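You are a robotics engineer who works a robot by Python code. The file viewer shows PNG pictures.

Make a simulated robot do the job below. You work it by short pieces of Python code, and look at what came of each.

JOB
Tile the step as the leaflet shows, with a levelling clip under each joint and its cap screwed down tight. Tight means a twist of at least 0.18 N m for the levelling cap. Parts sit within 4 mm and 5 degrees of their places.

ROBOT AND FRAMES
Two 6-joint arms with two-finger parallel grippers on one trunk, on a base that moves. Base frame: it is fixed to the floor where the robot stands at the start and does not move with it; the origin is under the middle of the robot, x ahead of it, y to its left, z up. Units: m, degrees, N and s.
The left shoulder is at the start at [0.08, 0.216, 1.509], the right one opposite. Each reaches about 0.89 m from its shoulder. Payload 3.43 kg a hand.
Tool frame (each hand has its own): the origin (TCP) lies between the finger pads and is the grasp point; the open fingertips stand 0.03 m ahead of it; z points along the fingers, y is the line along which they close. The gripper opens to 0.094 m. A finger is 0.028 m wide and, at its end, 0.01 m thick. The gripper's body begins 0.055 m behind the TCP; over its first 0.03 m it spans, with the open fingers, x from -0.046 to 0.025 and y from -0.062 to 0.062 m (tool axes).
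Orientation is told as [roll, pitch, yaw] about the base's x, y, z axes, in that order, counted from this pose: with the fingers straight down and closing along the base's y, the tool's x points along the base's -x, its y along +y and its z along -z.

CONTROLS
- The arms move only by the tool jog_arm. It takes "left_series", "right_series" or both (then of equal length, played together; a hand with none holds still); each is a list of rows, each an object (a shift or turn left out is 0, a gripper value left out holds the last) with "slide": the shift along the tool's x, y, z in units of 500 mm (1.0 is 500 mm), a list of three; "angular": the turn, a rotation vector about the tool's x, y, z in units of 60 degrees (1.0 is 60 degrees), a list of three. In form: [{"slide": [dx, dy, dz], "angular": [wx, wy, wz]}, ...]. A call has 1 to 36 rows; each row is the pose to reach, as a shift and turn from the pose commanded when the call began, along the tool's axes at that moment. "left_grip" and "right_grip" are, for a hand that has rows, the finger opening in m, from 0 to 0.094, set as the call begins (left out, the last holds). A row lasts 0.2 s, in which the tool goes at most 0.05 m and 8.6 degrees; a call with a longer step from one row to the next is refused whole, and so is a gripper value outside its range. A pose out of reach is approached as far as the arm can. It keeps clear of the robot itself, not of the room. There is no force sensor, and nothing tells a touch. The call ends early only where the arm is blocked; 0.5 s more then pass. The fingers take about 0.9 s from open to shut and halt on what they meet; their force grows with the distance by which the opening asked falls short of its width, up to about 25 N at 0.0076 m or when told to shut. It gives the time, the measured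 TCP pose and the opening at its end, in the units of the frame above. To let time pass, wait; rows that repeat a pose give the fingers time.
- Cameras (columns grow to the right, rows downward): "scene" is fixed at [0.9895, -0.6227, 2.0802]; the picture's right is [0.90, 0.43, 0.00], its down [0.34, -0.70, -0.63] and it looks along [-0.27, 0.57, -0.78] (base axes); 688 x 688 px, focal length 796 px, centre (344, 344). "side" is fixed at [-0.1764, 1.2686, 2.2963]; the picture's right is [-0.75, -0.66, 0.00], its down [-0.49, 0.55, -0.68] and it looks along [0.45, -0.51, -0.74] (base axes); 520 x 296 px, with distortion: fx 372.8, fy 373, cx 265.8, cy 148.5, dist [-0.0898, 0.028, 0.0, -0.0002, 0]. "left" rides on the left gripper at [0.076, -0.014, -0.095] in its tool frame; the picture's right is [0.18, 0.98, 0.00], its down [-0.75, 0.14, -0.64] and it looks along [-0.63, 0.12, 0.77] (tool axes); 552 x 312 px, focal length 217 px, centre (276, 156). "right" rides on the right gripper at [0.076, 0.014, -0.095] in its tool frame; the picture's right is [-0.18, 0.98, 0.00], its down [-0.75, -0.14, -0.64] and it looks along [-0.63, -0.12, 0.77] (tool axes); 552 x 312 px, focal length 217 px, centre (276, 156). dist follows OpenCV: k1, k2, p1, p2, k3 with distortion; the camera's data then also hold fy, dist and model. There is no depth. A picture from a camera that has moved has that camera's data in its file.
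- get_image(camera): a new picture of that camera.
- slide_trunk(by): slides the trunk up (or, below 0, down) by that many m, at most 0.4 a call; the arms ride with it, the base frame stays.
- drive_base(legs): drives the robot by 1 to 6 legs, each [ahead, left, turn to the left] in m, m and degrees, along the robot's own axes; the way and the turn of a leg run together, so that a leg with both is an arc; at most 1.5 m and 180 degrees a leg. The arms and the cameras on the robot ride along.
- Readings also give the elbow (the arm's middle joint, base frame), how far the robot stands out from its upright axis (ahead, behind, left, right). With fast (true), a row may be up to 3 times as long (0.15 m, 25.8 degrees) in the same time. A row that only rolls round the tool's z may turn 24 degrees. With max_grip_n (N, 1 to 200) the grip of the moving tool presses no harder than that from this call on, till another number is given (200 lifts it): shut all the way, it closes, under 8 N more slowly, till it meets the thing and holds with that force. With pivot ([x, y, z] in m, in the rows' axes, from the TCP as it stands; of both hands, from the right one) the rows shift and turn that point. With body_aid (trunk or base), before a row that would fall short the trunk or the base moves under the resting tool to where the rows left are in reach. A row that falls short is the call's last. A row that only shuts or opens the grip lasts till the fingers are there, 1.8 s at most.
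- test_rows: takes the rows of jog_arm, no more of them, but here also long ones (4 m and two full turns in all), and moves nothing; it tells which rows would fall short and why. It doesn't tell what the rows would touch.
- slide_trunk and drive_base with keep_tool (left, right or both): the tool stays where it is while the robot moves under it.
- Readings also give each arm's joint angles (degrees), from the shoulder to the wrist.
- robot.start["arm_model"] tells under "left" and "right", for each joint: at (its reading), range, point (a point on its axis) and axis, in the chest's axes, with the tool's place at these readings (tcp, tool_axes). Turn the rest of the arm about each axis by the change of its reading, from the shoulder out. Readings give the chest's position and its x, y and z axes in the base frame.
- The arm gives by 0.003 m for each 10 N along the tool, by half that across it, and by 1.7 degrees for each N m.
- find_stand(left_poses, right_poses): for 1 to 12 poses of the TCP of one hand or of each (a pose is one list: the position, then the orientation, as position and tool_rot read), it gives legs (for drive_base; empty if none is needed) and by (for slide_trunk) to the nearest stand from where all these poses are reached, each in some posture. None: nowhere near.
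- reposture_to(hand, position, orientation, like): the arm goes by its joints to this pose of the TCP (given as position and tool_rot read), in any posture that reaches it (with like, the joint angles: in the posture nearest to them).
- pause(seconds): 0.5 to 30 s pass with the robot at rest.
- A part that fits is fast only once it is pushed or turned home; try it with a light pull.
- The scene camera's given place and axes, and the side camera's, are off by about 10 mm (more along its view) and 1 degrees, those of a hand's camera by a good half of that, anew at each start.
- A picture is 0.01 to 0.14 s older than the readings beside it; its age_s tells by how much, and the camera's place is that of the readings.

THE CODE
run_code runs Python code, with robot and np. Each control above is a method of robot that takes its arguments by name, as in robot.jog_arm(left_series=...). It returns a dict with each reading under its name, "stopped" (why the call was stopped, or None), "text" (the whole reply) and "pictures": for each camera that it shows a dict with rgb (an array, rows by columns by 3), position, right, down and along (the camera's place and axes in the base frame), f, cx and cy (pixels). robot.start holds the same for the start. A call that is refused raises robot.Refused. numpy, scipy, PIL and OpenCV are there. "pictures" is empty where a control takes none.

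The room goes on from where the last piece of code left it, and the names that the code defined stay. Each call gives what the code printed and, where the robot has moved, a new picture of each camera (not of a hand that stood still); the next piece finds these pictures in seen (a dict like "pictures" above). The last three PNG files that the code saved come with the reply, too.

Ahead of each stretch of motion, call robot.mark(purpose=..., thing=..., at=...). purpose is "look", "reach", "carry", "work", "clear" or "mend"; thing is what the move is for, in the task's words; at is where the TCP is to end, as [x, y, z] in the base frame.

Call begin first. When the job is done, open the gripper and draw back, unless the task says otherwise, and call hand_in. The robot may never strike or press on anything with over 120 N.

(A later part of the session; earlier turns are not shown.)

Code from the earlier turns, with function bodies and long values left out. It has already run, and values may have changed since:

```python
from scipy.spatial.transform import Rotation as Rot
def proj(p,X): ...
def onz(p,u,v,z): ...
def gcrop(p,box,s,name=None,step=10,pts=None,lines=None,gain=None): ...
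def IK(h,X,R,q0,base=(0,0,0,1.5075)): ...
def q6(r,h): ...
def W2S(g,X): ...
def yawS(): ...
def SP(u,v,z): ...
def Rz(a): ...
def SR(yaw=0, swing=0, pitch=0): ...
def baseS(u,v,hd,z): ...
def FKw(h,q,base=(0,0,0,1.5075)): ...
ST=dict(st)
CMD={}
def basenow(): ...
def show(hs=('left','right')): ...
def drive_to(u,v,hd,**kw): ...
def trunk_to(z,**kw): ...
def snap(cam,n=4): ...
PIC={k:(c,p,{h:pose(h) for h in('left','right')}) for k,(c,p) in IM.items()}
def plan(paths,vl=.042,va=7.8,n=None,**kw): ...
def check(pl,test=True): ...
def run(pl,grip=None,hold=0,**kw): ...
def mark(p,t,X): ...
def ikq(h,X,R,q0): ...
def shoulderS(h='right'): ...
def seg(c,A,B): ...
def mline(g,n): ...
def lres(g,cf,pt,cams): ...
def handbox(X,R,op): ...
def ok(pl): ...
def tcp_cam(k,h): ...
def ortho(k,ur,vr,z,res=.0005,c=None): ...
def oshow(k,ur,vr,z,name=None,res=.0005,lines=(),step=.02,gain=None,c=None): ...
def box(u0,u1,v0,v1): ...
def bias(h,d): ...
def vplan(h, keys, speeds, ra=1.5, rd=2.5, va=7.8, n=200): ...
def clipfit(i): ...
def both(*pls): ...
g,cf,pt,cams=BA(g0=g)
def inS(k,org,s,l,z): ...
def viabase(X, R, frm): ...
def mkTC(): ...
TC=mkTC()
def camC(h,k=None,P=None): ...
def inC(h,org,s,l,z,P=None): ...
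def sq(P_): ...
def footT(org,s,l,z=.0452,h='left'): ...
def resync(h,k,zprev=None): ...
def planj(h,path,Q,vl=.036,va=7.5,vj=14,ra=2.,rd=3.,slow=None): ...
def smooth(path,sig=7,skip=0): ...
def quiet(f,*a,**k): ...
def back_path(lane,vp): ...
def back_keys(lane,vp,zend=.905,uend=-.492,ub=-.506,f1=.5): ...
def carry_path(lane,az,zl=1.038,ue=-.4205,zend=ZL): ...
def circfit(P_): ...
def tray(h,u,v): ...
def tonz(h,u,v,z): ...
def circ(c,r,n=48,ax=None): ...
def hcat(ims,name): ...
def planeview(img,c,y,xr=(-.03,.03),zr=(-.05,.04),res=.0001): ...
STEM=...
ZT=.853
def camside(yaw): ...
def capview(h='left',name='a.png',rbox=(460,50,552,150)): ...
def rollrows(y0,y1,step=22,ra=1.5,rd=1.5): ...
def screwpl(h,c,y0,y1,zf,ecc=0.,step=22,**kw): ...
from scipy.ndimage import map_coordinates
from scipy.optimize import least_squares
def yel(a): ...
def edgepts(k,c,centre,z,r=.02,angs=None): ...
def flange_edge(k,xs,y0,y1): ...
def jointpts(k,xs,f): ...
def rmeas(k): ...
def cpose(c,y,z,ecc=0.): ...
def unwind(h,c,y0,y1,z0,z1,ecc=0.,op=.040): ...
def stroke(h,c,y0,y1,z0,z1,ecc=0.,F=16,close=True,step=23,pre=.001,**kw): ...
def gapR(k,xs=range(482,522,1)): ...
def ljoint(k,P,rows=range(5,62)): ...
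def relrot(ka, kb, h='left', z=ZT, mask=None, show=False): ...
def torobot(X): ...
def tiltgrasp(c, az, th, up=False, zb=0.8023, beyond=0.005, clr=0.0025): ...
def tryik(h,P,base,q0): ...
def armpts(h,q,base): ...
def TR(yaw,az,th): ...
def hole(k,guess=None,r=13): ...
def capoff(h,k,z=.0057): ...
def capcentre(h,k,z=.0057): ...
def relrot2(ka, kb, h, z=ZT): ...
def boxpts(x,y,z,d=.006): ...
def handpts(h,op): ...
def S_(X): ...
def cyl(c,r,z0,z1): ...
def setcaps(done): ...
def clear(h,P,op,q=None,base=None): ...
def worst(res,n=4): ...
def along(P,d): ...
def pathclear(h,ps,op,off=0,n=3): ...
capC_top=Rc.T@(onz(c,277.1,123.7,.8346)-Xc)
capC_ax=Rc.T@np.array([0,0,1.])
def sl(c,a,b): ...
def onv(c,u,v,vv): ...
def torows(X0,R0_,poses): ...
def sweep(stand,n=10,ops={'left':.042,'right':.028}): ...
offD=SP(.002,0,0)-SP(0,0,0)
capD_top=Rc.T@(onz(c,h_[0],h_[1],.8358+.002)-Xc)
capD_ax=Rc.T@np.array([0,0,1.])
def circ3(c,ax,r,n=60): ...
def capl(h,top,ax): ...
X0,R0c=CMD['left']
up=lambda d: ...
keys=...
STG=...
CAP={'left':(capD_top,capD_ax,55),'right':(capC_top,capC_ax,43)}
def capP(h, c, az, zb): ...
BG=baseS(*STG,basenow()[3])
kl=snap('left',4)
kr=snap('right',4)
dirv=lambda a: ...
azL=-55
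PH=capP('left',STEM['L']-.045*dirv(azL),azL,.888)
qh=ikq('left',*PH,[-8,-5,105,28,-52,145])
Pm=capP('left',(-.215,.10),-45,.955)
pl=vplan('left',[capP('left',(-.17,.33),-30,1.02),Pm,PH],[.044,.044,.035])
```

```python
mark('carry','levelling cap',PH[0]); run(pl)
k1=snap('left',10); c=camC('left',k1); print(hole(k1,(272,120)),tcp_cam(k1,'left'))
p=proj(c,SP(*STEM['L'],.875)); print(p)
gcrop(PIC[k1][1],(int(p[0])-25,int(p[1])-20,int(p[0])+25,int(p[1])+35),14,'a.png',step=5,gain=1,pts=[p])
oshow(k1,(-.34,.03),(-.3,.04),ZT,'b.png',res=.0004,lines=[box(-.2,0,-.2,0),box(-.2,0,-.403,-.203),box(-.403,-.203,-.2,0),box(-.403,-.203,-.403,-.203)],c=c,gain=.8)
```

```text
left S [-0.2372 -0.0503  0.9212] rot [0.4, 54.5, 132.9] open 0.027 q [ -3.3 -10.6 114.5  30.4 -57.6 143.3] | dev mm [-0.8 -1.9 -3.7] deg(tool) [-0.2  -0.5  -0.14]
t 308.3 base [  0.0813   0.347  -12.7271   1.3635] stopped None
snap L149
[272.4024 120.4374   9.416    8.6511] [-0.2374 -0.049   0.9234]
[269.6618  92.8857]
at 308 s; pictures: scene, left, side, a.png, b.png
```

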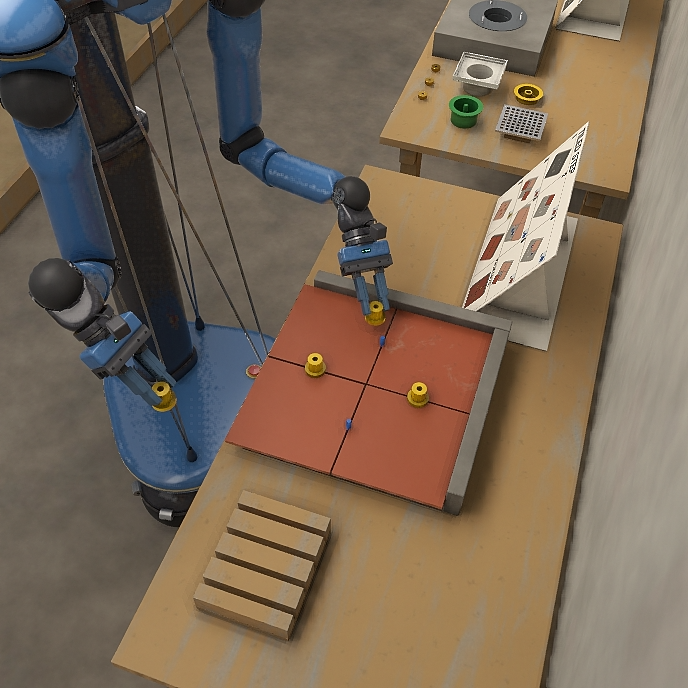

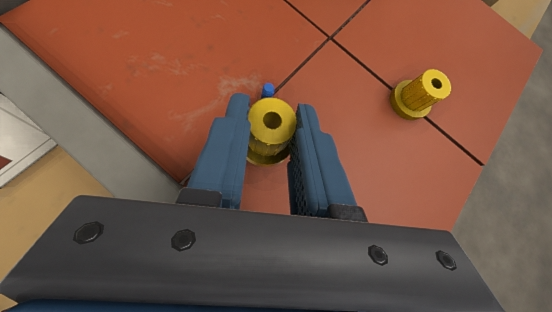

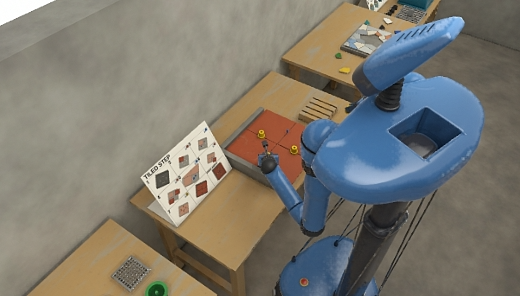

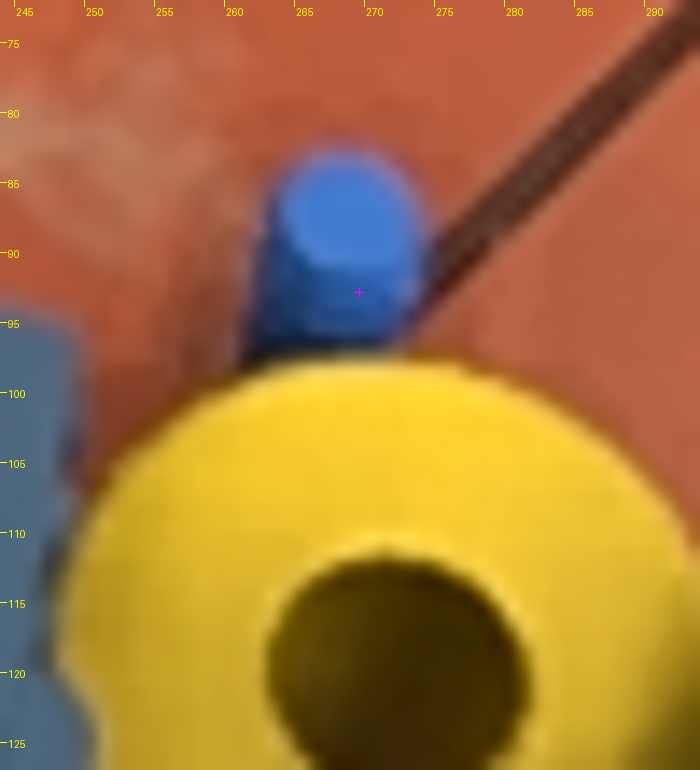

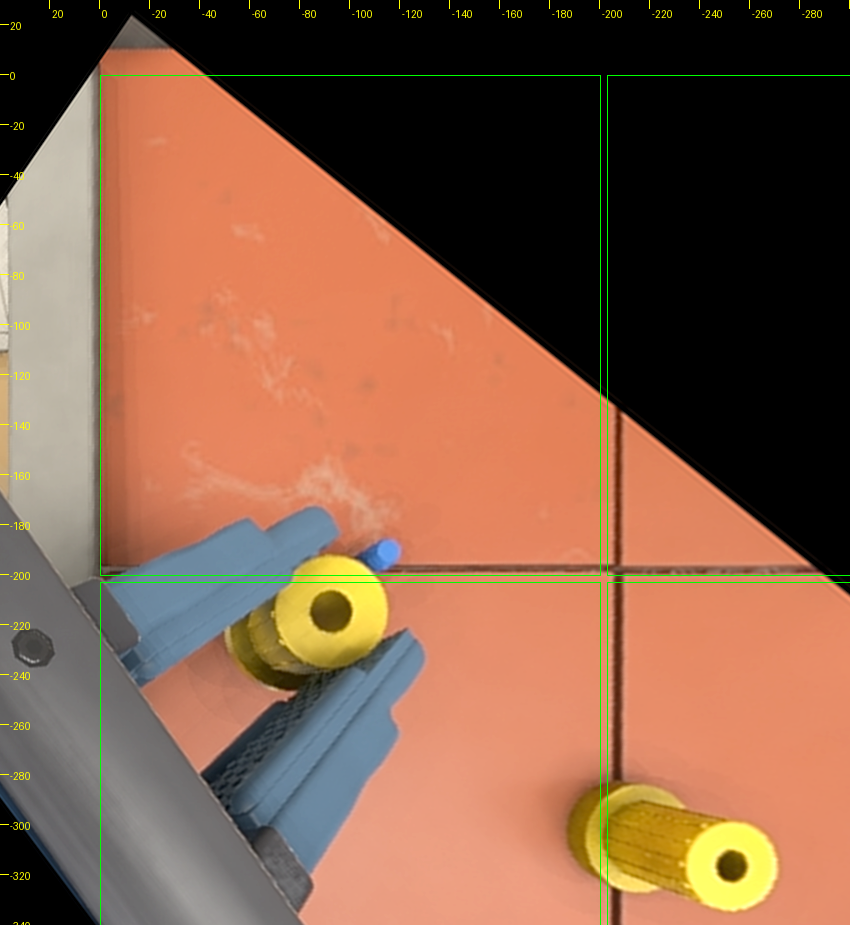

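```python
def movecam(c,p):
    q=dict(c); R=Rot.from_rotvec(np.radians(p[3:6])).as_matrix(); q['position']=c['position']+np.array(p[:3])*1e-3
    for a in('right','down','along'): q[a]=R@c[a]
    return q
LINES=[('j',(-.2016,-.005),(-.2016,-.398)),('j',(-.005,-.2017),(-.197,-.2017)),('j',(-.206,-.2022),(-.398,-.2022)),
       ('e',(-.4032,-.005),(-.4032,-.398)),('e',(-.005,-.4035),(-.398,-.4042)),('e',(0,-.005),(0,-.38)),('e',(-.005,0),(-.38,0))]
def fitcam(k,h,c0=None,show=None,use=range(7),prior=(6,6,6,.5,.5,.5),R_=8):
    c0=c0 or camC(h,k); a=PIC[k][1]['rgb'].astype(float); red=(a[...,0]-a[...,1])/(a.sum(2)/3+25); lum=a[...,0]
    H,W=lum.shape; p=np.zeros(6)
    for it,rr in enumerate((R_,3,2)):
        c=movecam(c0,p); obs=[]
        for li in use:
            t,A,B=LINES[li]; A=SP(*A,ZT);B=SP(*B,ZT)
            for s in np.linspace(0,1,70):
                X=A+s*(B-A)
                if (X-c['position'])@c['along']<.04: continue
                u=proj(c,X); d=proj(c,X+(B-A)*.01)-u; d/=np.linalg.norm(d); n=np.array([-d[1],d[0]])
                body=196+(u[0]-80)*.075 if h=='left' else 232-(u[0]-100)*.118
                if not(10<u[0]<W-10 and 10<u[1]<body-14): continue
                if 160<u[0]<390 and u[1]>75: continue
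                if min(np.linalg.norm(W2S(g,X)[:2]-s_) for s_ in STEM.values())<.03: continue
                ss=np.arange(-rr-4,rr+4.01,.25); P_=u+ss[:,None]*n-.5
                samp=lambda im:np.mean([map_coordinates(im,[P_[:,1]+o*d[1],P_[:,0]+o*d[0]],order=1,mode='nearest') for o in(-1,0,1)],0)
                if t=='j':
                    v=samp(lum); r_=samp(red)
                    if min(r_[0],r_[-1])<.3: continue
                    w=np.clip(min(v[0],v[-1])*.85-v,0,None)
                    if w.max()<8: continue
                    o=(w*ss).sum()/w.sum()
                else:
                    v=samp(red)
                    if not(max(v[0],v[-1])>.35 and abs(v[0]-v[-1])>.15): continue
                    gr=np.abs(np.gradient(v)); i=np.argmax(gr); w=np.clip(gr-gr[i]*.5,0,None)*(np.abs(ss-ss[i])<2); o=(w*ss).sum()/w.sum()
                obs.append((X,u+o*n,n,li))
        Xs=np.array([o[0] for o in obs]);U=np.array([o[1] for o in obs]);N=np.array([o[2] for o in obs]);li=np.array([o[3] for o in obs])
        wt=np.where(li<3,1,.4)
        f=lambda p:np.r_[((proj(movecam(c0,p),Xs)-U)*N).sum(1)*wt/.3/3,p/np.array(prior)]
        s=least_squares(f,p,loss='soft_l1'); p=s.x
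    r=((proj(movecam(c0,p),Xs)-U)*N).sum(1)
    print('d mm (step)',(Rz(yawS()).T@p[:3]).round(2),'deg',(Rz(yawS()).T@p[3:]).round(2),{int(i):(int((li==i).sum()),round(float(r[li==i].mean()),2)) for i in set(li)})
    if show: gcrop(PIC[k][1],(0,0,552,240),2.5,show,step=0,pts=U)
    return movecam(c0,p),p
def relcap(h,c,P=None):
    # true pose of the hand from the fitted camera
    A=np.c_[c['right'],c['down'],c['along']]; B=np.c_[TC[h]['right'],TC[h]['down'],TC[h]['along']]
    R=A@np.linalg.inv(B); return c['position']-R@TC[h]['position'],R
cL,p=fitcam(k1,'left',show='a.png')
Xt,Rt=relcap('left',cL); top,ax,_=CAP['left']
cb=W2S(g,Xt+Rt@(top-.0335*ax)); st=W2S(g,onz(cL,268.6,87.0,.875)); print('cap bottom',cb,'axis',Rz(yawS()).T@Rt@ax,'stem',st)
cL2,p=fitcam(k1,'left',prior=(6,6,6,.01,.01,.5)); Xt,Rt=relcap('left',cL2)
cb2=W2S(g,Xt+Rt@(top-.0335*ax)); st2=W2S(g,onz(cL2,268.6,87.0,.875)); print('cap bottom',cb2,'stem',st2); print(st-cb,st2-cb2)
```

```text
d mm (step) [-1.17 -0.49 -3.49] deg [ 0.26  0.45 -0.04] {0: (21, -0.1), 1: (15, 0.06), 2: (44, 0.01), 3: (45, 0.17), 4: (14, 0.16), 6: (30, -0.16)}
cap bottom [-0.2294 -0.0628  0.8841] axis [ 0.0079 -0.0045  1.    ] stem [-0.2008 -0.1007  0.875 ]
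d mm (step) [-3.51  0.12 -4.29] deg [-0.    0.    0.16] {0: (21, -0.32), 1: (16, 0.48), 2: (44, -0.04), 3: (45, 0.81), 4: (14, 0.52), 5: (1, 1.0), 6: (31, -0.7)}
cap bottom [-0.2304 -0.0628  0.8837] stem [-0.2017 -0.1006  0.875 ]
[ 0.0285 -0.0379 -0.0091] [ 0.0287 -0.0378 -0.0087]
at 308 s; pictures: a.png
```

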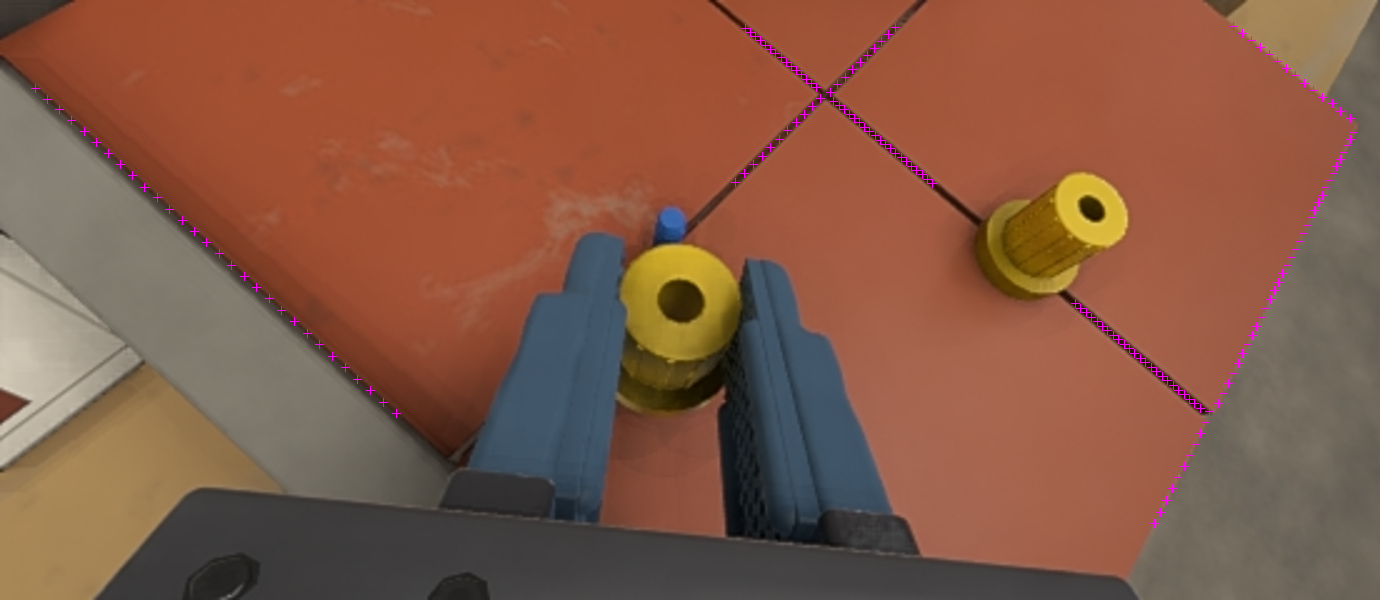

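```python
def capb(h,P=None):
    X,R=P or CMD[h]; top,ax,_=CAP[h]; return X+R@(top-.0335*ax)
def about(P,pt_,dR,d=np.zeros(3)): return (pt_+dR@(P[0]-pt_)+d,dR@P[1])
dS=lambda du,dv,dz:Rz(yawS())@np.array([du,dv,dz])
P0=CMD['left']; b0=capb('left')
dR=Rot.from_rotvec(dS(-.0045,-.0079,0)*.8).as_matrix(); print(Rz(yawS()).T@dR@dS(.0079,-.0045,1))
Pa=about(P0,b0,dR,dS(.0282,-.0374,-.002)); Pb=about(P0,b0,dR,dS(.0282,-.0374,-.0188))
pl=vplan('left',[Pa,Pb],[.016,.004])
for P in pl['left']: print((W2S(g,capb('left',P))-W2S(g,b0)).round(4),end=' ')
mark('carry','levelling cap',Pb[0]); run(pl)
k2=snap('left',10); print(hole(k2,(272,120)))
cL,p=fitcam(k2,'left'); Pt=relcap('left',cL); print('cap bottom',W2S(g,capb('left',Pt)),'axis',Rz(yawS()).T@Pt[1]@CAP['left'][1])
kr=snap('right',8); pr=proj(camC('right'),SP(*STEM['L'],.88))
hcat([gcrop(PIC[k2][1],(225,80,320,175),7,gain=.7,lines=capl('left',capD_top,capD_ax)),gcrop(PIC[kr][1],(max(0,int(pr[0])-30),int(pr[1])-30,int(pr[0])+30,int(pr[1])+30),11,gain=.8)],'a.png')
```

```text
[ 0.0016 -0.0009  1.    ]
[ 0.0029 -0.0038  0.    ] [ 0.0107 -0.0143 -0.0001] [ 0.0194 -0.0257 -0.0004] [ 0.028  -0.0371 -0.0016] [ 0.0282 -0.0374 -0.0054] [ 0.0282 -0.0374 -0.009 ] [ 0.0282 -0.0374 -0.0126] [ 0.0282 -0.0374 -0.0159] [ 0.0282 -0.0374 -0.0181] [ 0.0282 -0.0374 -0.0188] left S [-0.2104 -0.0854  0.9049] rot [0.1, 55.1, 132.7] open 0.027 q [ -7.3  -4.6 105.2  28.6 -52.3 145.2] | dev mm [-1.9  0.3 -1.1] deg(tool) [-0.16 -0.28 -0.17]
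t 310.4 base [  0.0816   0.3463 -12.7271   1.365 ] stopped None
snap L150
[272.3798 120.4261   9.3819   8.6441]
d mm (step) [-1.24 -0.59 -1.5 ] deg [ 0.16  0.4  -0.1 ] {0: (15, -0.03), 1: (24, -0.02), 2: (30, 0.01), 3: (14, 0.2), 4: (13, 0.27), 5: (2, 0.89), 6: (12, 0.02)}
cap bottom [-0.2011 -0.1006  0.8674] axis [0.0007 0.0009 1.    ]
snap R151
at 310 s; pictures: scene, left, side, a.png
```

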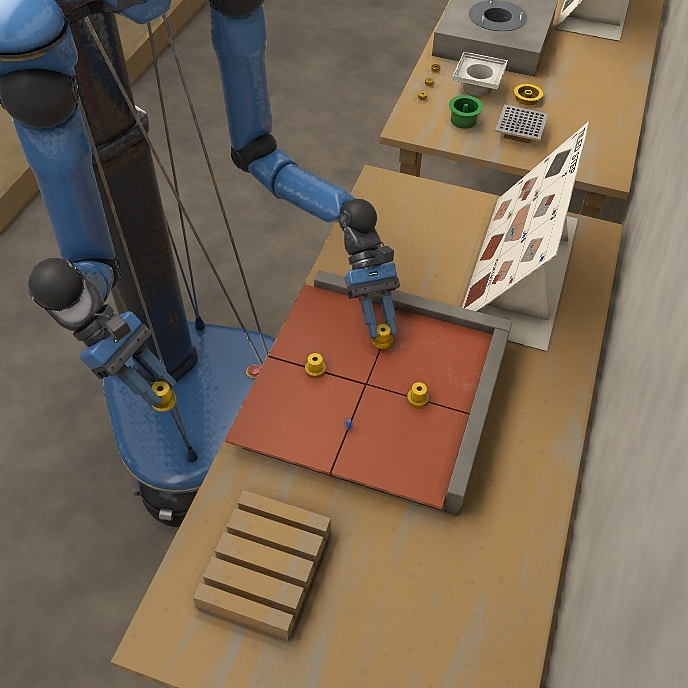

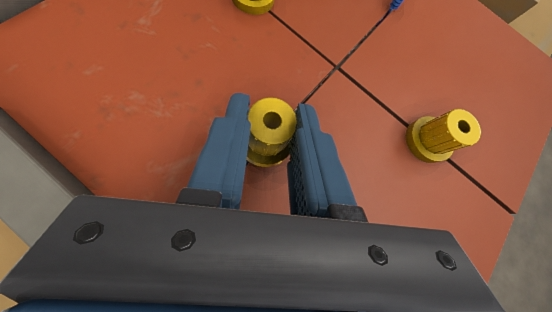

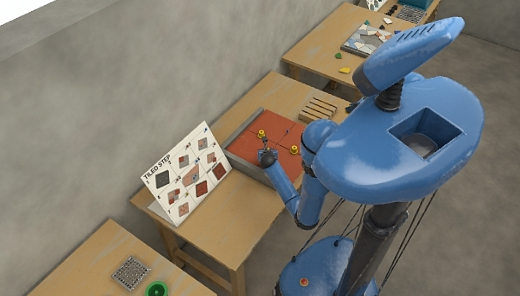

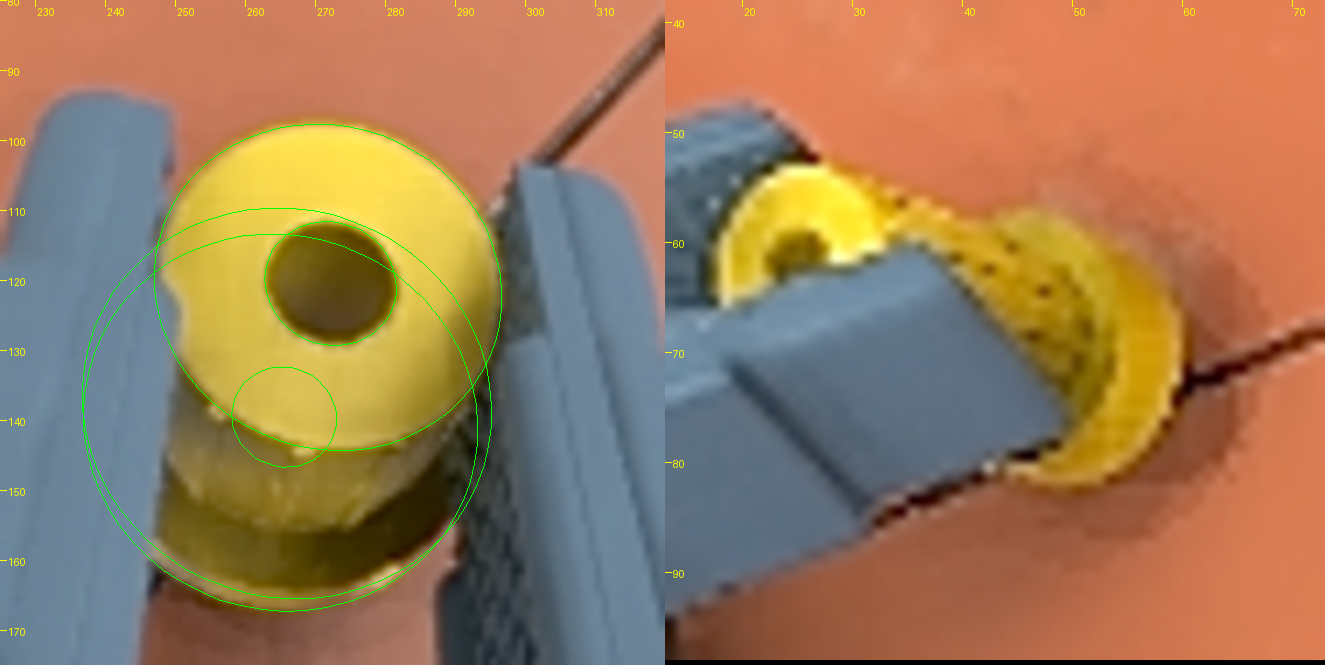

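```python
def conepl(h,ang,dz_end,n=5):
    P0=CMD[h]; b0=capb(h); out=[]
    for s in rollrows(0,ang,7.5,1,1.5):
        out.append(about(P0,b0,Rz(ang*s),np.array([0,0,-.004/360*abs(ang)*s])))
    out.append((out[-1][0]+[0,0,dz_end],out[-1][1])); return {h:out}
def straighten(h,yaw0,yaw1,ztop=.005,extra=np.zeros(3),va=8):
    top,ax,th=CAP[h]; P0=CMD[h]; Tw=P0[0]+P0[1]@top; E=P0[1]@SR(yaw0,0,-th).T; path=[]
    for s in np.linspace(0,1,100):
        R=Rot.from_rotvec(Rot.from_matrix(E).as_rotvec()*(1-s)).as_matrix()@SR(yaw0+(yaw1-yaw0)*s,0,-th*(1-s))
        q=top*(1-s)+np.array([0,0,ztop])*s; path.append((Tw+extra*s-R@q,R))
    return plan({h:path},.04,va,ra=1.5,rd=2)
pl=conepl('left',-25,.002); check(pl,False)
mark('work','levelling cap',pl['left'][-1][0]); run(pl)
k3=snap('left',8); print(hole(k3,(272,120)))
cL,p=fitcam(k3,'left'); Pt=relcap('left',cL); print('cap bottom',W2S(g,capb('left',Pt)),'cmd',W2S(g,capb('left')))
yL=128
pl=straighten('left',100,yL,extra=dS(-.0005,-.0005,-.0015)); pl['left']=[CMD['left']]+pl['left']
pathclear('left',pl['left'],.046,0,3); print(ok(pl))
```

```text
left 6 rows  err 0.0 maxstep [3. 3. 3. 7. 6. 9.] min [ -5.  -3.  95.  33. -73. 115.] max [  2.   5. 104.  49. -55. 140.]
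   end q [  2.   5.  95.  49. -73. 115.]
left S [-0.2037 -0.0836  0.9058] rot [0.3, 55.4, 107.6] open 0.027 q [  2.1   4.4  95.2  49.4 -73.5 114.8] | dev mm [-2.3 -0.6 -1.9] deg(tool) [-0.45  0.02 -0.12]
t 312.1 base [  0.0815   0.3463 -12.7271   1.3651] stopped None
snap L152
[272.3764 120.437    9.4036   8.6494]
d mm (step) [-1.32 -0.67 -2.89] deg [ 0.21  0.35 -0.27] {0: (13, -0.1), 1: (24, -0.01), 2: (48, 0.01), 3: (41, 0.07), 5: (4, 0.63)}
cap bottom [-0.2013 -0.1005  0.8679] cmd [-0.1988 -0.1003  0.8709]
  err 0.0 maxstep [3. 4. 5. 9. 5. 8.] min [ -17.    5.   82.    0. -108.  115.] max [  2.  25. 101.  49. -73. 165.]
[-0.201 -0.083  0.908] [  2.   5.  95.  49. -73. 115.] fing/caps 16, fing/floor 26, body/kerb 27
[-0.202 -0.084  0.908] [  1.   5.  96.  46. -73. 118.] fing/caps 16, fing/floor 26, body/kerb 30
[-0.202 -0.086  0.91 ] [ -2.   5.  99.  38. -75. 126.] fing/caps 16, fing/floor 26, body/kerb 40
[-0.202 -0.088  0.911] [ -5.   6. 101.  29. -79. 134.] fing/caps 16, fing/floor 26, body/kerb 51
[-0.202 -0.091  0.911] [ -8.   8. 101.  21. -83. 142.] fing/caps 17, fing/floor 25, body/kerb 61
[-0.202 -0.093  0.911] [-10.  11. 100.  15. -88. 148.] fing/caps 17, fing/floor 25, body/kerb 70
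[-0.202 -0.095  0.911] [-13.  14.  97.  10. -93. 153.] fing/caps 18, fing/floor 25, fing/kerb 72
[-0.201 -0.097  0.91 ] [-15.  17.  93.   5. -99. 158.] fing/caps 18, fing/floor 25, fing/kerb 71
[-0.2   -0.099  0.909] [ -16.   21.   89.    2. -103.  162.] fing/caps 18, fing/floor 25, fing/kerb 71
[-0.2   -0.1    0.908] [ -17.   24.   84.    0. -107.  165.] fing/caps 18, fing/floor 25, fing/kerb 70
[-0.199 -0.101  0.908] [ -17.   25.   82.    0. -108.  165.] fing/caps 17, fing/floor 25, fing/kerb 69
True
at 312 s; pictures: scene, left, side
```

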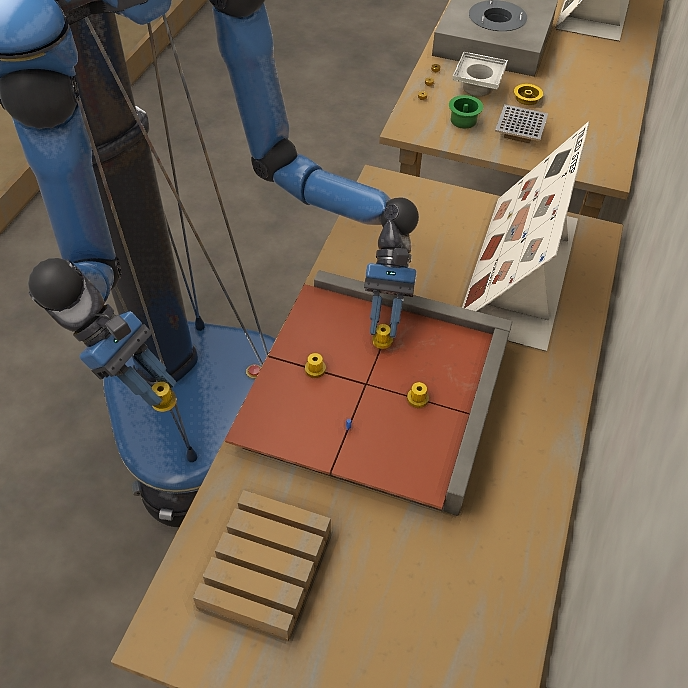

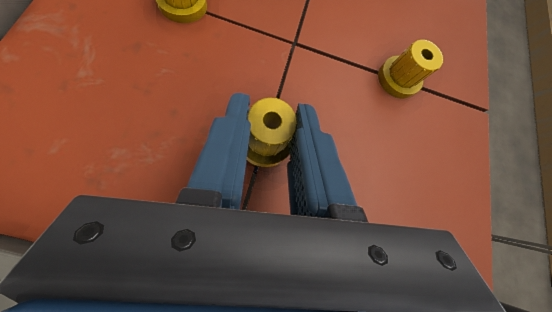

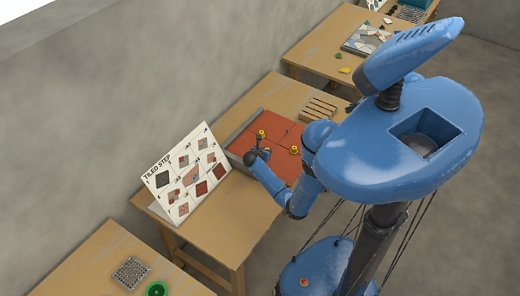

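```python
mark('reach','levelling cap',pl['left'][-1][0]); run(pl,{'left':.046})
k4=snap('left',10); h_=hole(k4); print(h_)
cL,p=fitcam(k4,'left'); Pt=relcap('left',cL); print('true TCP',W2S(g,Pt[0]),'cmd',W2S(g,CMD['left'][0]),'tool z',Rz(yawS()).T@Pt[1][:,2])
zt_=W2S(g,Pt[0])[2]-(.8672+.0335); print('cap top in tool z',zt_, capcentre('left',k4,zt_), W2S(g,onz(cL,h_[0],h_[1],.8672+.0335)))
o=tonz('left',h_[0],h_[1],zt_)
gcrop(PIC[k4][1],(210,40,340,175),6,'a.png',gain=.8,lines=capl('left',o,np.array([0,0,-1.])))
```

```text
left S [-0.2005 -0.1009  0.9048] rot [0.1, -0.2, 135.6] open 0.0463 q [ -17.2   24.9   82.6    0.  -107.7  165.5] | dev mm [-1.  -0.2 -3.1] deg(tool) [-0.1  -0.2   0.05]
t 315.1 base [  0.0812   0.3462 -12.7271   1.3652] stopped None
snap L153
[269.7886 141.0408   9.9211   7.9355]
d mm (step) [-3.19  0.76 -3.69] deg [ 0.07 -0.04 -0.1 ] {0: (9, 0.0), 2: (31, 0.01), 3: (18, 0.02), 6: (18, -0.04)}
true TCP [-0.2025 -0.0997  0.9043] cmd [-0.1995 -0.1006  0.9079] tool z [ 0.0007  0.0012 -1.    ]
cap top in tool z 0.003550453863465086 (array([-0.1978, -0.1016]), array([ 0.0017, -0.0007])) [-0.2014 -0.1013  0.9007]
at 315 s; pictures: scene, left, side, a.png
```

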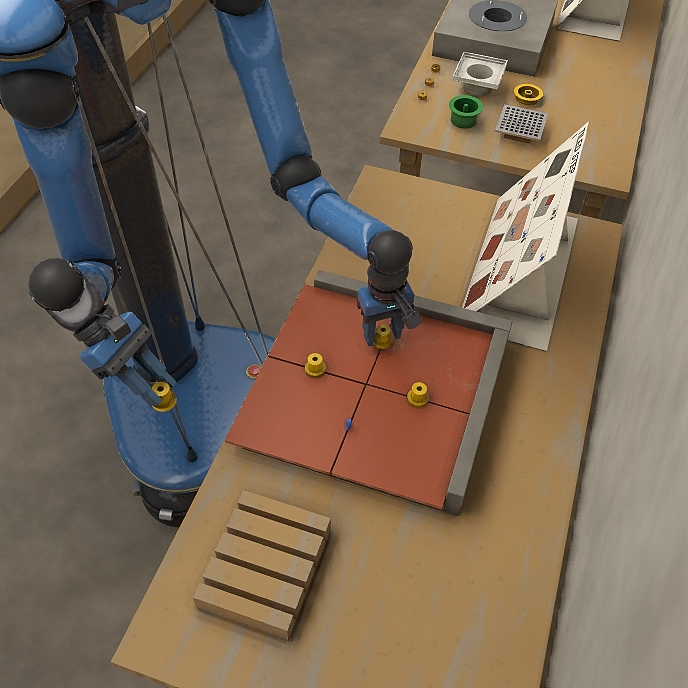

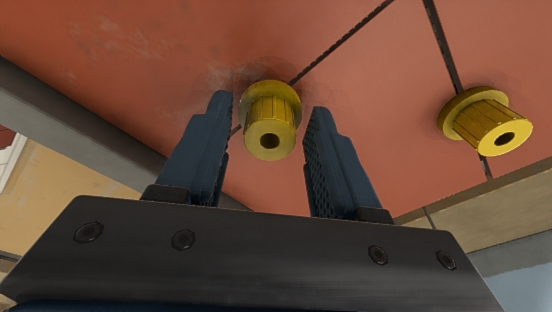

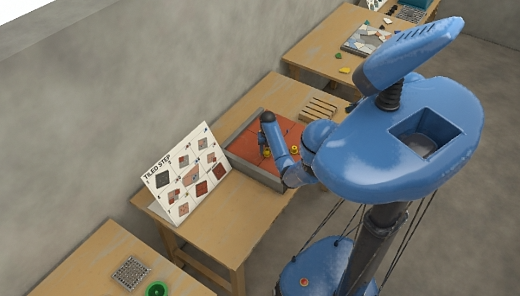

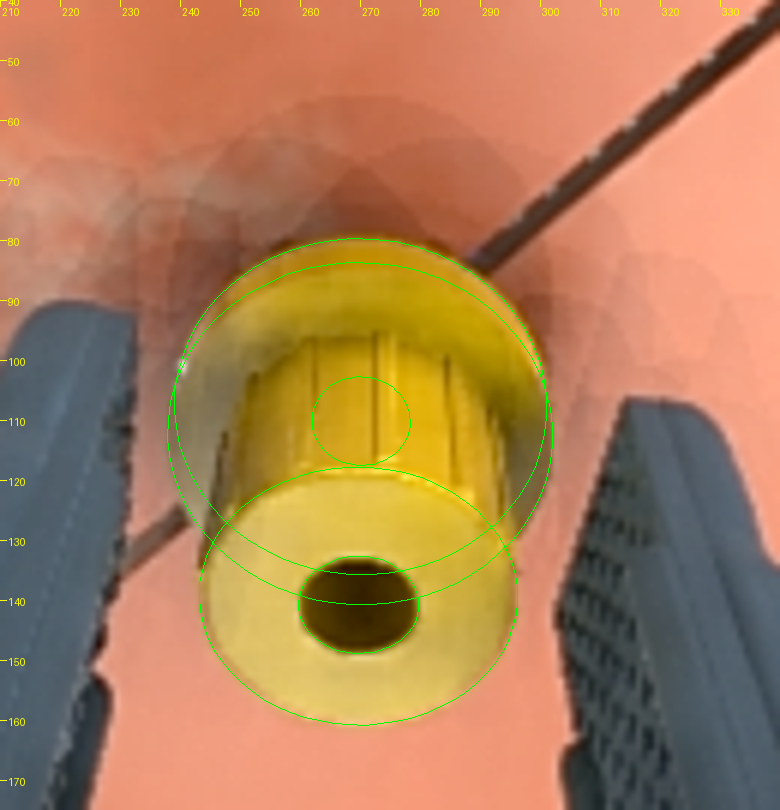

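```python
def fullstrokes(h,c,y0,y1,z,n,zt=.005,first=True):
    c=np.array(c); dz=.004*abs(y1-y0)/360
    for i in range(n):
        mark('work','levelling cap',SP(*c,z-dz))
        pre=.002 if(first and i==0) else .0007
        pl=screwpl(h,c,y0,y1,lambda s,y:z-dz*s-pre*min(1,s*8,(1-s)*3),0.,23)
        T=cpose(c,y0,z); moved=np.linalg.norm(T[0]-CMD[h][0])>3e-4
        pl[h]=([T]*4 if moved else [CMD[h]])+pl[h]
        run(pl,{h:0.},max_grip_n=12); z-=dz
        k=snap(h,6); print('  held',hole(k)[:2].round(1),capoff(h,k,zt).round(4))
        if i==n-1: break
        pl=screwpl(h,c,y1,y0,lambda s,y:z,0,23); pl[h]=[CMD[h]]+pl[h]; run(pl,{h:.04})
        k=snap(h,6); cc,o=capcentre(h,k,zt); print('  open',hole(k)[:2].round(1),cc.round(4),o.round(4))
        if np.abs(o).max()>.0025: print('unexpected offset'); return c,z,k,False
        if np.abs(o).max()>.0008: c=c+(cc-c)*.7
    return c,z,k,True
cLc,zL,k,good=fullstrokes('left',(-.198,-.1014),128,-204,.9092,2)
cL,p=fitcam(k,'left'); Pt=relcap('left',cL); print('true TCP',W2S(g,Pt[0]),'cmd',W2S(g,CMD['left'][0]))
gcrop(PIC[k][1],(210,20,340,175),5,'a.png',gain=.8)
```

```text
left S [-0.1985 -0.1028  0.9019] rot [0.1, -0.2, 163.4] open 0.027 q [ -17.1   25.1   81.6    0.2 -107.  -166.7] | dev mm [-0.5 -1.4 -3.6] deg(tool) [-0.1  -0.2   0.25]
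t 319.6 base [  0.0818   0.3458 -12.7382   1.3651] stopped None
snap L154
  held [269.9 146.1] [-0.0027  0.0001]
left S [-0.1986 -0.1019  0.9029] rot [0.1, -0.1, 135.6] open 0.0401 q [ -17.2   25.    82.     0.  -107.   165.6] | dev mm [-0.6 -0.5 -2.6] deg(tool) [-0.1  -0.1   0.05]
t 323.8 base [  0.0814   0.3462 -12.7271   1.3651] stopped None
snap L155
  open [270.7 143. ] [-0.1984 -0.1011] [-0.0005  0.0002]
left S [-0.1998 -0.1014  0.8995] rot [0.0, -0.3, 163.4] open 0.0274 q [ -17.3   25.    81.4    0.  -106.6 -166.7] | dev mm [-1.8 -0.  -2.3] deg(tool) [ 0.   -0.3   0.25]
t 328.5 base [  0.0811   0.3462 -12.7271   1.3651] stopped None
snap L156
  held [270.2 142.3] [-0.0001 -0.0002]
d mm (step) [-3.76  0.18 -3.51] deg [ 0.11  0.   -0.15] {0: (18, 0.02), 1: (10, -0.01), 2: (24, 0.01), 6: (20, 0.01)}
true TCP [-0.2017 -0.1009  0.8983] cmd [-0.198  -0.1014  0.9018]
at 328 s; pictures: scene, left, side, a.png
```

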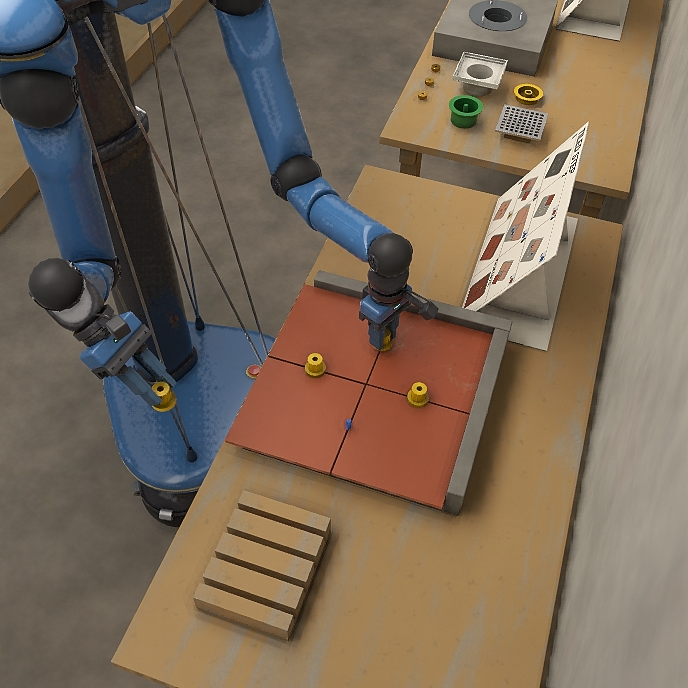

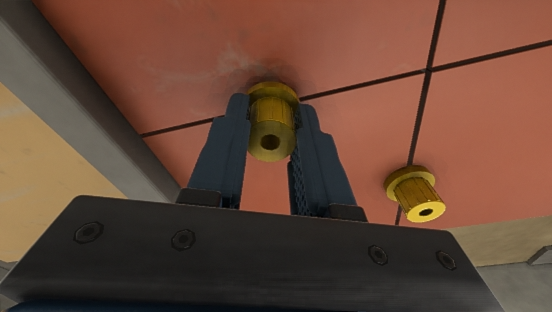

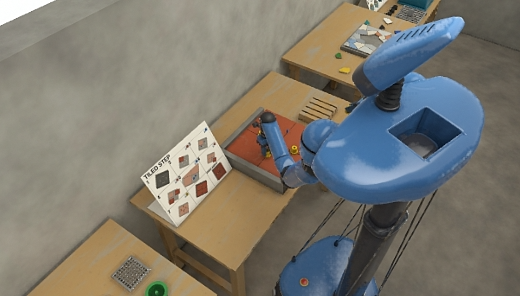

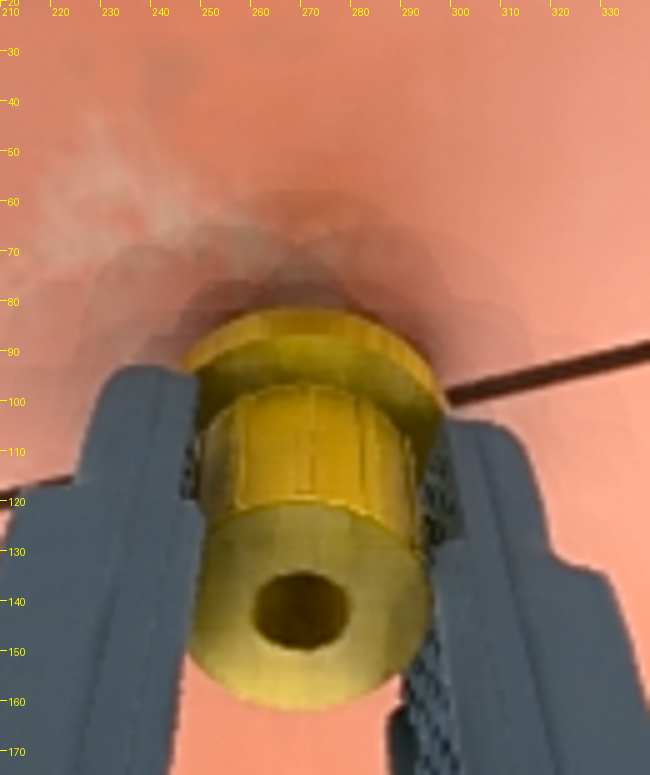

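```python
def back(h,c,y1,y0,z,op=.04):
    pl=screwpl(h,c,y1,y0,lambda s,y:z,0,23); pl[h]=[CMD[h]]+pl[h]; run(pl,{h:op})
    k=snap(h,6); print('  open',hole(k)[:2].round(1),[x.round(4) for x in capcentre(h,k,.005)]); return k
mark('work','levelling cap',SP(*cLc,zL)); k=back('left',cLc,-204,128,zL)
cLc,zL,k,good=fullstrokes('left',cLc,128,-204,zL,2,first=False)
cL,p=fitcam(k,'left'); Pt=relcap('left',cL); print('true TCP',W2S(g,Pt[0]),'cmd',W2S(g,CMD['left'][0]))
gcrop(PIC[k][1],(210,20,340,175),5,'a.png',gain=.8)
```

```text
left S [-0.1996 -0.1007  0.8983] rot [0.0, 0.0, 135.7] open 0.0397 q [ -17.2   24.8   81.5    0.  -106.4  165.7] | dev mm [-1.6  0.7 -3.5] deg(tool) [ 0.    0.   -0.05]
t 332.7 base [  0.0813   0.3462 -12.7271   1.3651] stopped None
snap L157
  open [271.2 143.2] [array([-0.1988, -0.1012]), array([-0.0006,  0.0005])]
left S [-0.2004 -0.102   0.896 ] rot [-0.3, -0.2, 163.2] open 0.0254 q [ -17.4   24.9   80.9   -0.2 -106.  -166.8] | dev mm [-2.4 -0.6 -2.1] deg(tool) [ 0.3  -0.2   0.45]
t 337.5 base [  0.0812   0.3454 -12.7271   1.3632] stopped None
snap L158
  held [270.3 142.8] [-0.0004 -0.0001]
left S [-0.2003 -0.102   0.8952] rot [-0.2, -0.3, 135.9] open 0.0405 q [ -17.4   24.7   80.9   -0.2 -105.8  165.8] | dev mm [-2.3 -0.6 -2.9] deg(tool) [ 0.2  -0.3  -0.25]
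t 341.7 base [  0.0816   0.3453 -12.7271   1.3631] stopped None
snap L159
  open [270. 144.] [-0.1987 -0.1003] [-0.0013 -0.0001]
left S [-0.2012 -0.1012  0.8918] rot [-0.2, -0.2, 163.5] open 0.0273 q [ -17.2   24.4   80.8   -0.1 -105.4 -166.5] | dev mm [-2.7 -0.5 -2.6] deg(tool) [ 0.2  -0.2   0.15]
t 347.1 base [  0.0815   0.3454 -12.7271   1.3632] stopped None
snap L160
  held [270.5 142.9] [-0.0005  0.    ]
d mm (step) [-3.92  1.26 -4.  ] deg [ 0.21 -0.03  0.12] {0: (17, 0.02), 1: (10, 0.0), 2: (24, 0.0), 6: (20, -0.0)}
true TCP [-0.2024 -0.0992  0.8905] cmd [-0.1985 -0.1006  0.8944]
at 347 s; pictures: scene, left, side, a.png
```

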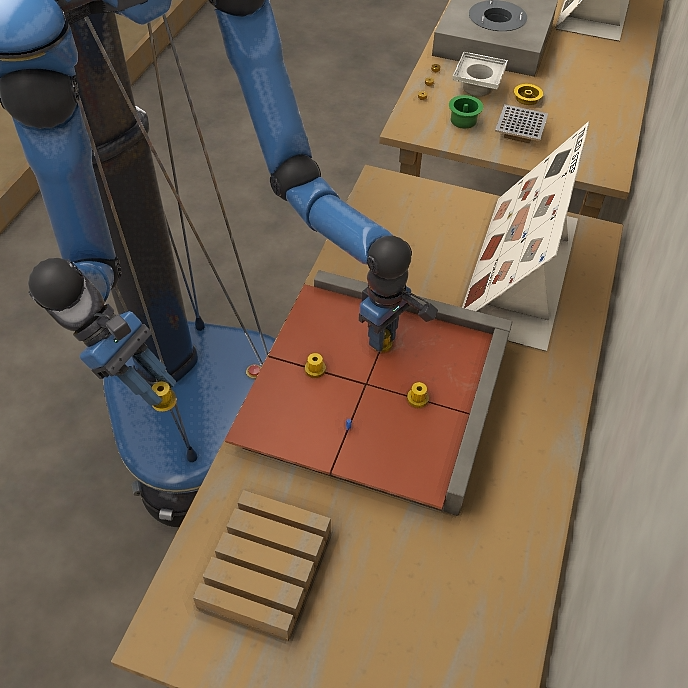

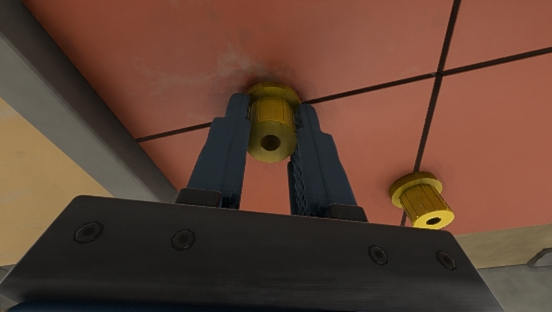

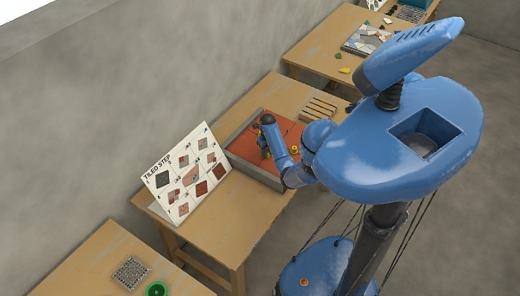

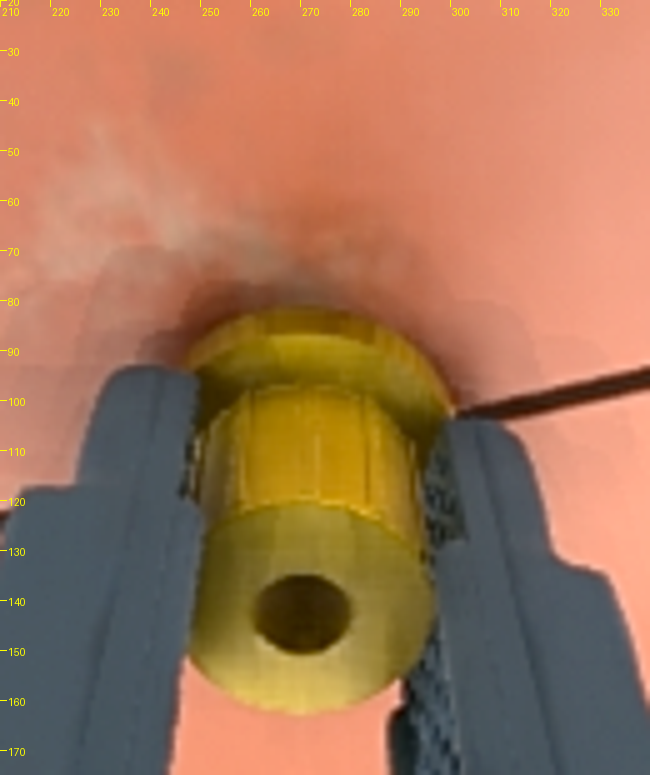

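```python
mark('work','levelling cap',SP(*cLc,zL)); k=back('left',cLc,-204,26,zL+.0003)
stroke('left',cLc,26,-169,zL+.0003,zL-.0007,0,F=20,step=17,rd=3,pre=0)
kl_=snap('left',10); print(hole(kl_)); q_l=q6(ST,'left'); print('expected j7',-166.7+35,q_l)
hcat([gcrop(PIC[k_][1],(210,40,330,175),5,gain=.8) for k_ in(k,kl_)],'a.png')
```

```text
left S [-0.1995 -0.1012  0.8921] rot [0.3, 0.1, 33.6] open 0.0403 q [ -17.1   24.7   80.4    0.1 -105.5   63.6] | dev mm [-1.  -0.5 -2.6] deg(tool) [-0.3   0.1   0.05]
t 350.6 base [  0.0817   0.3453 -12.7271   1.3631] stopped None
snap L161
  open [270.8 143. ] [array([-0.1981, -0.1002]), array([-0.0005,  0.0002])]
left S [-0.1993 -0.1015  0.8914] rot [0.0, 0.1, -161.0] open 0.0263 q [ -17.2   24.4   80.7    0.  -105.  -131.1] | dev mm [-0.8 -0.9 -2.3] deg(tool) [ 0.    0.1  -0.35]
t 354.7 base [  0.0807   0.3456 -12.7326   1.3631] stopped None
snap L162
[270.0561 145.1761  10.1591   7.8438]
expected j7 -131.7 [ -17.2   24.4   80.7    0.  -105.  -131.1]
at 355 s; pictures: scene, left, side, a.png
```

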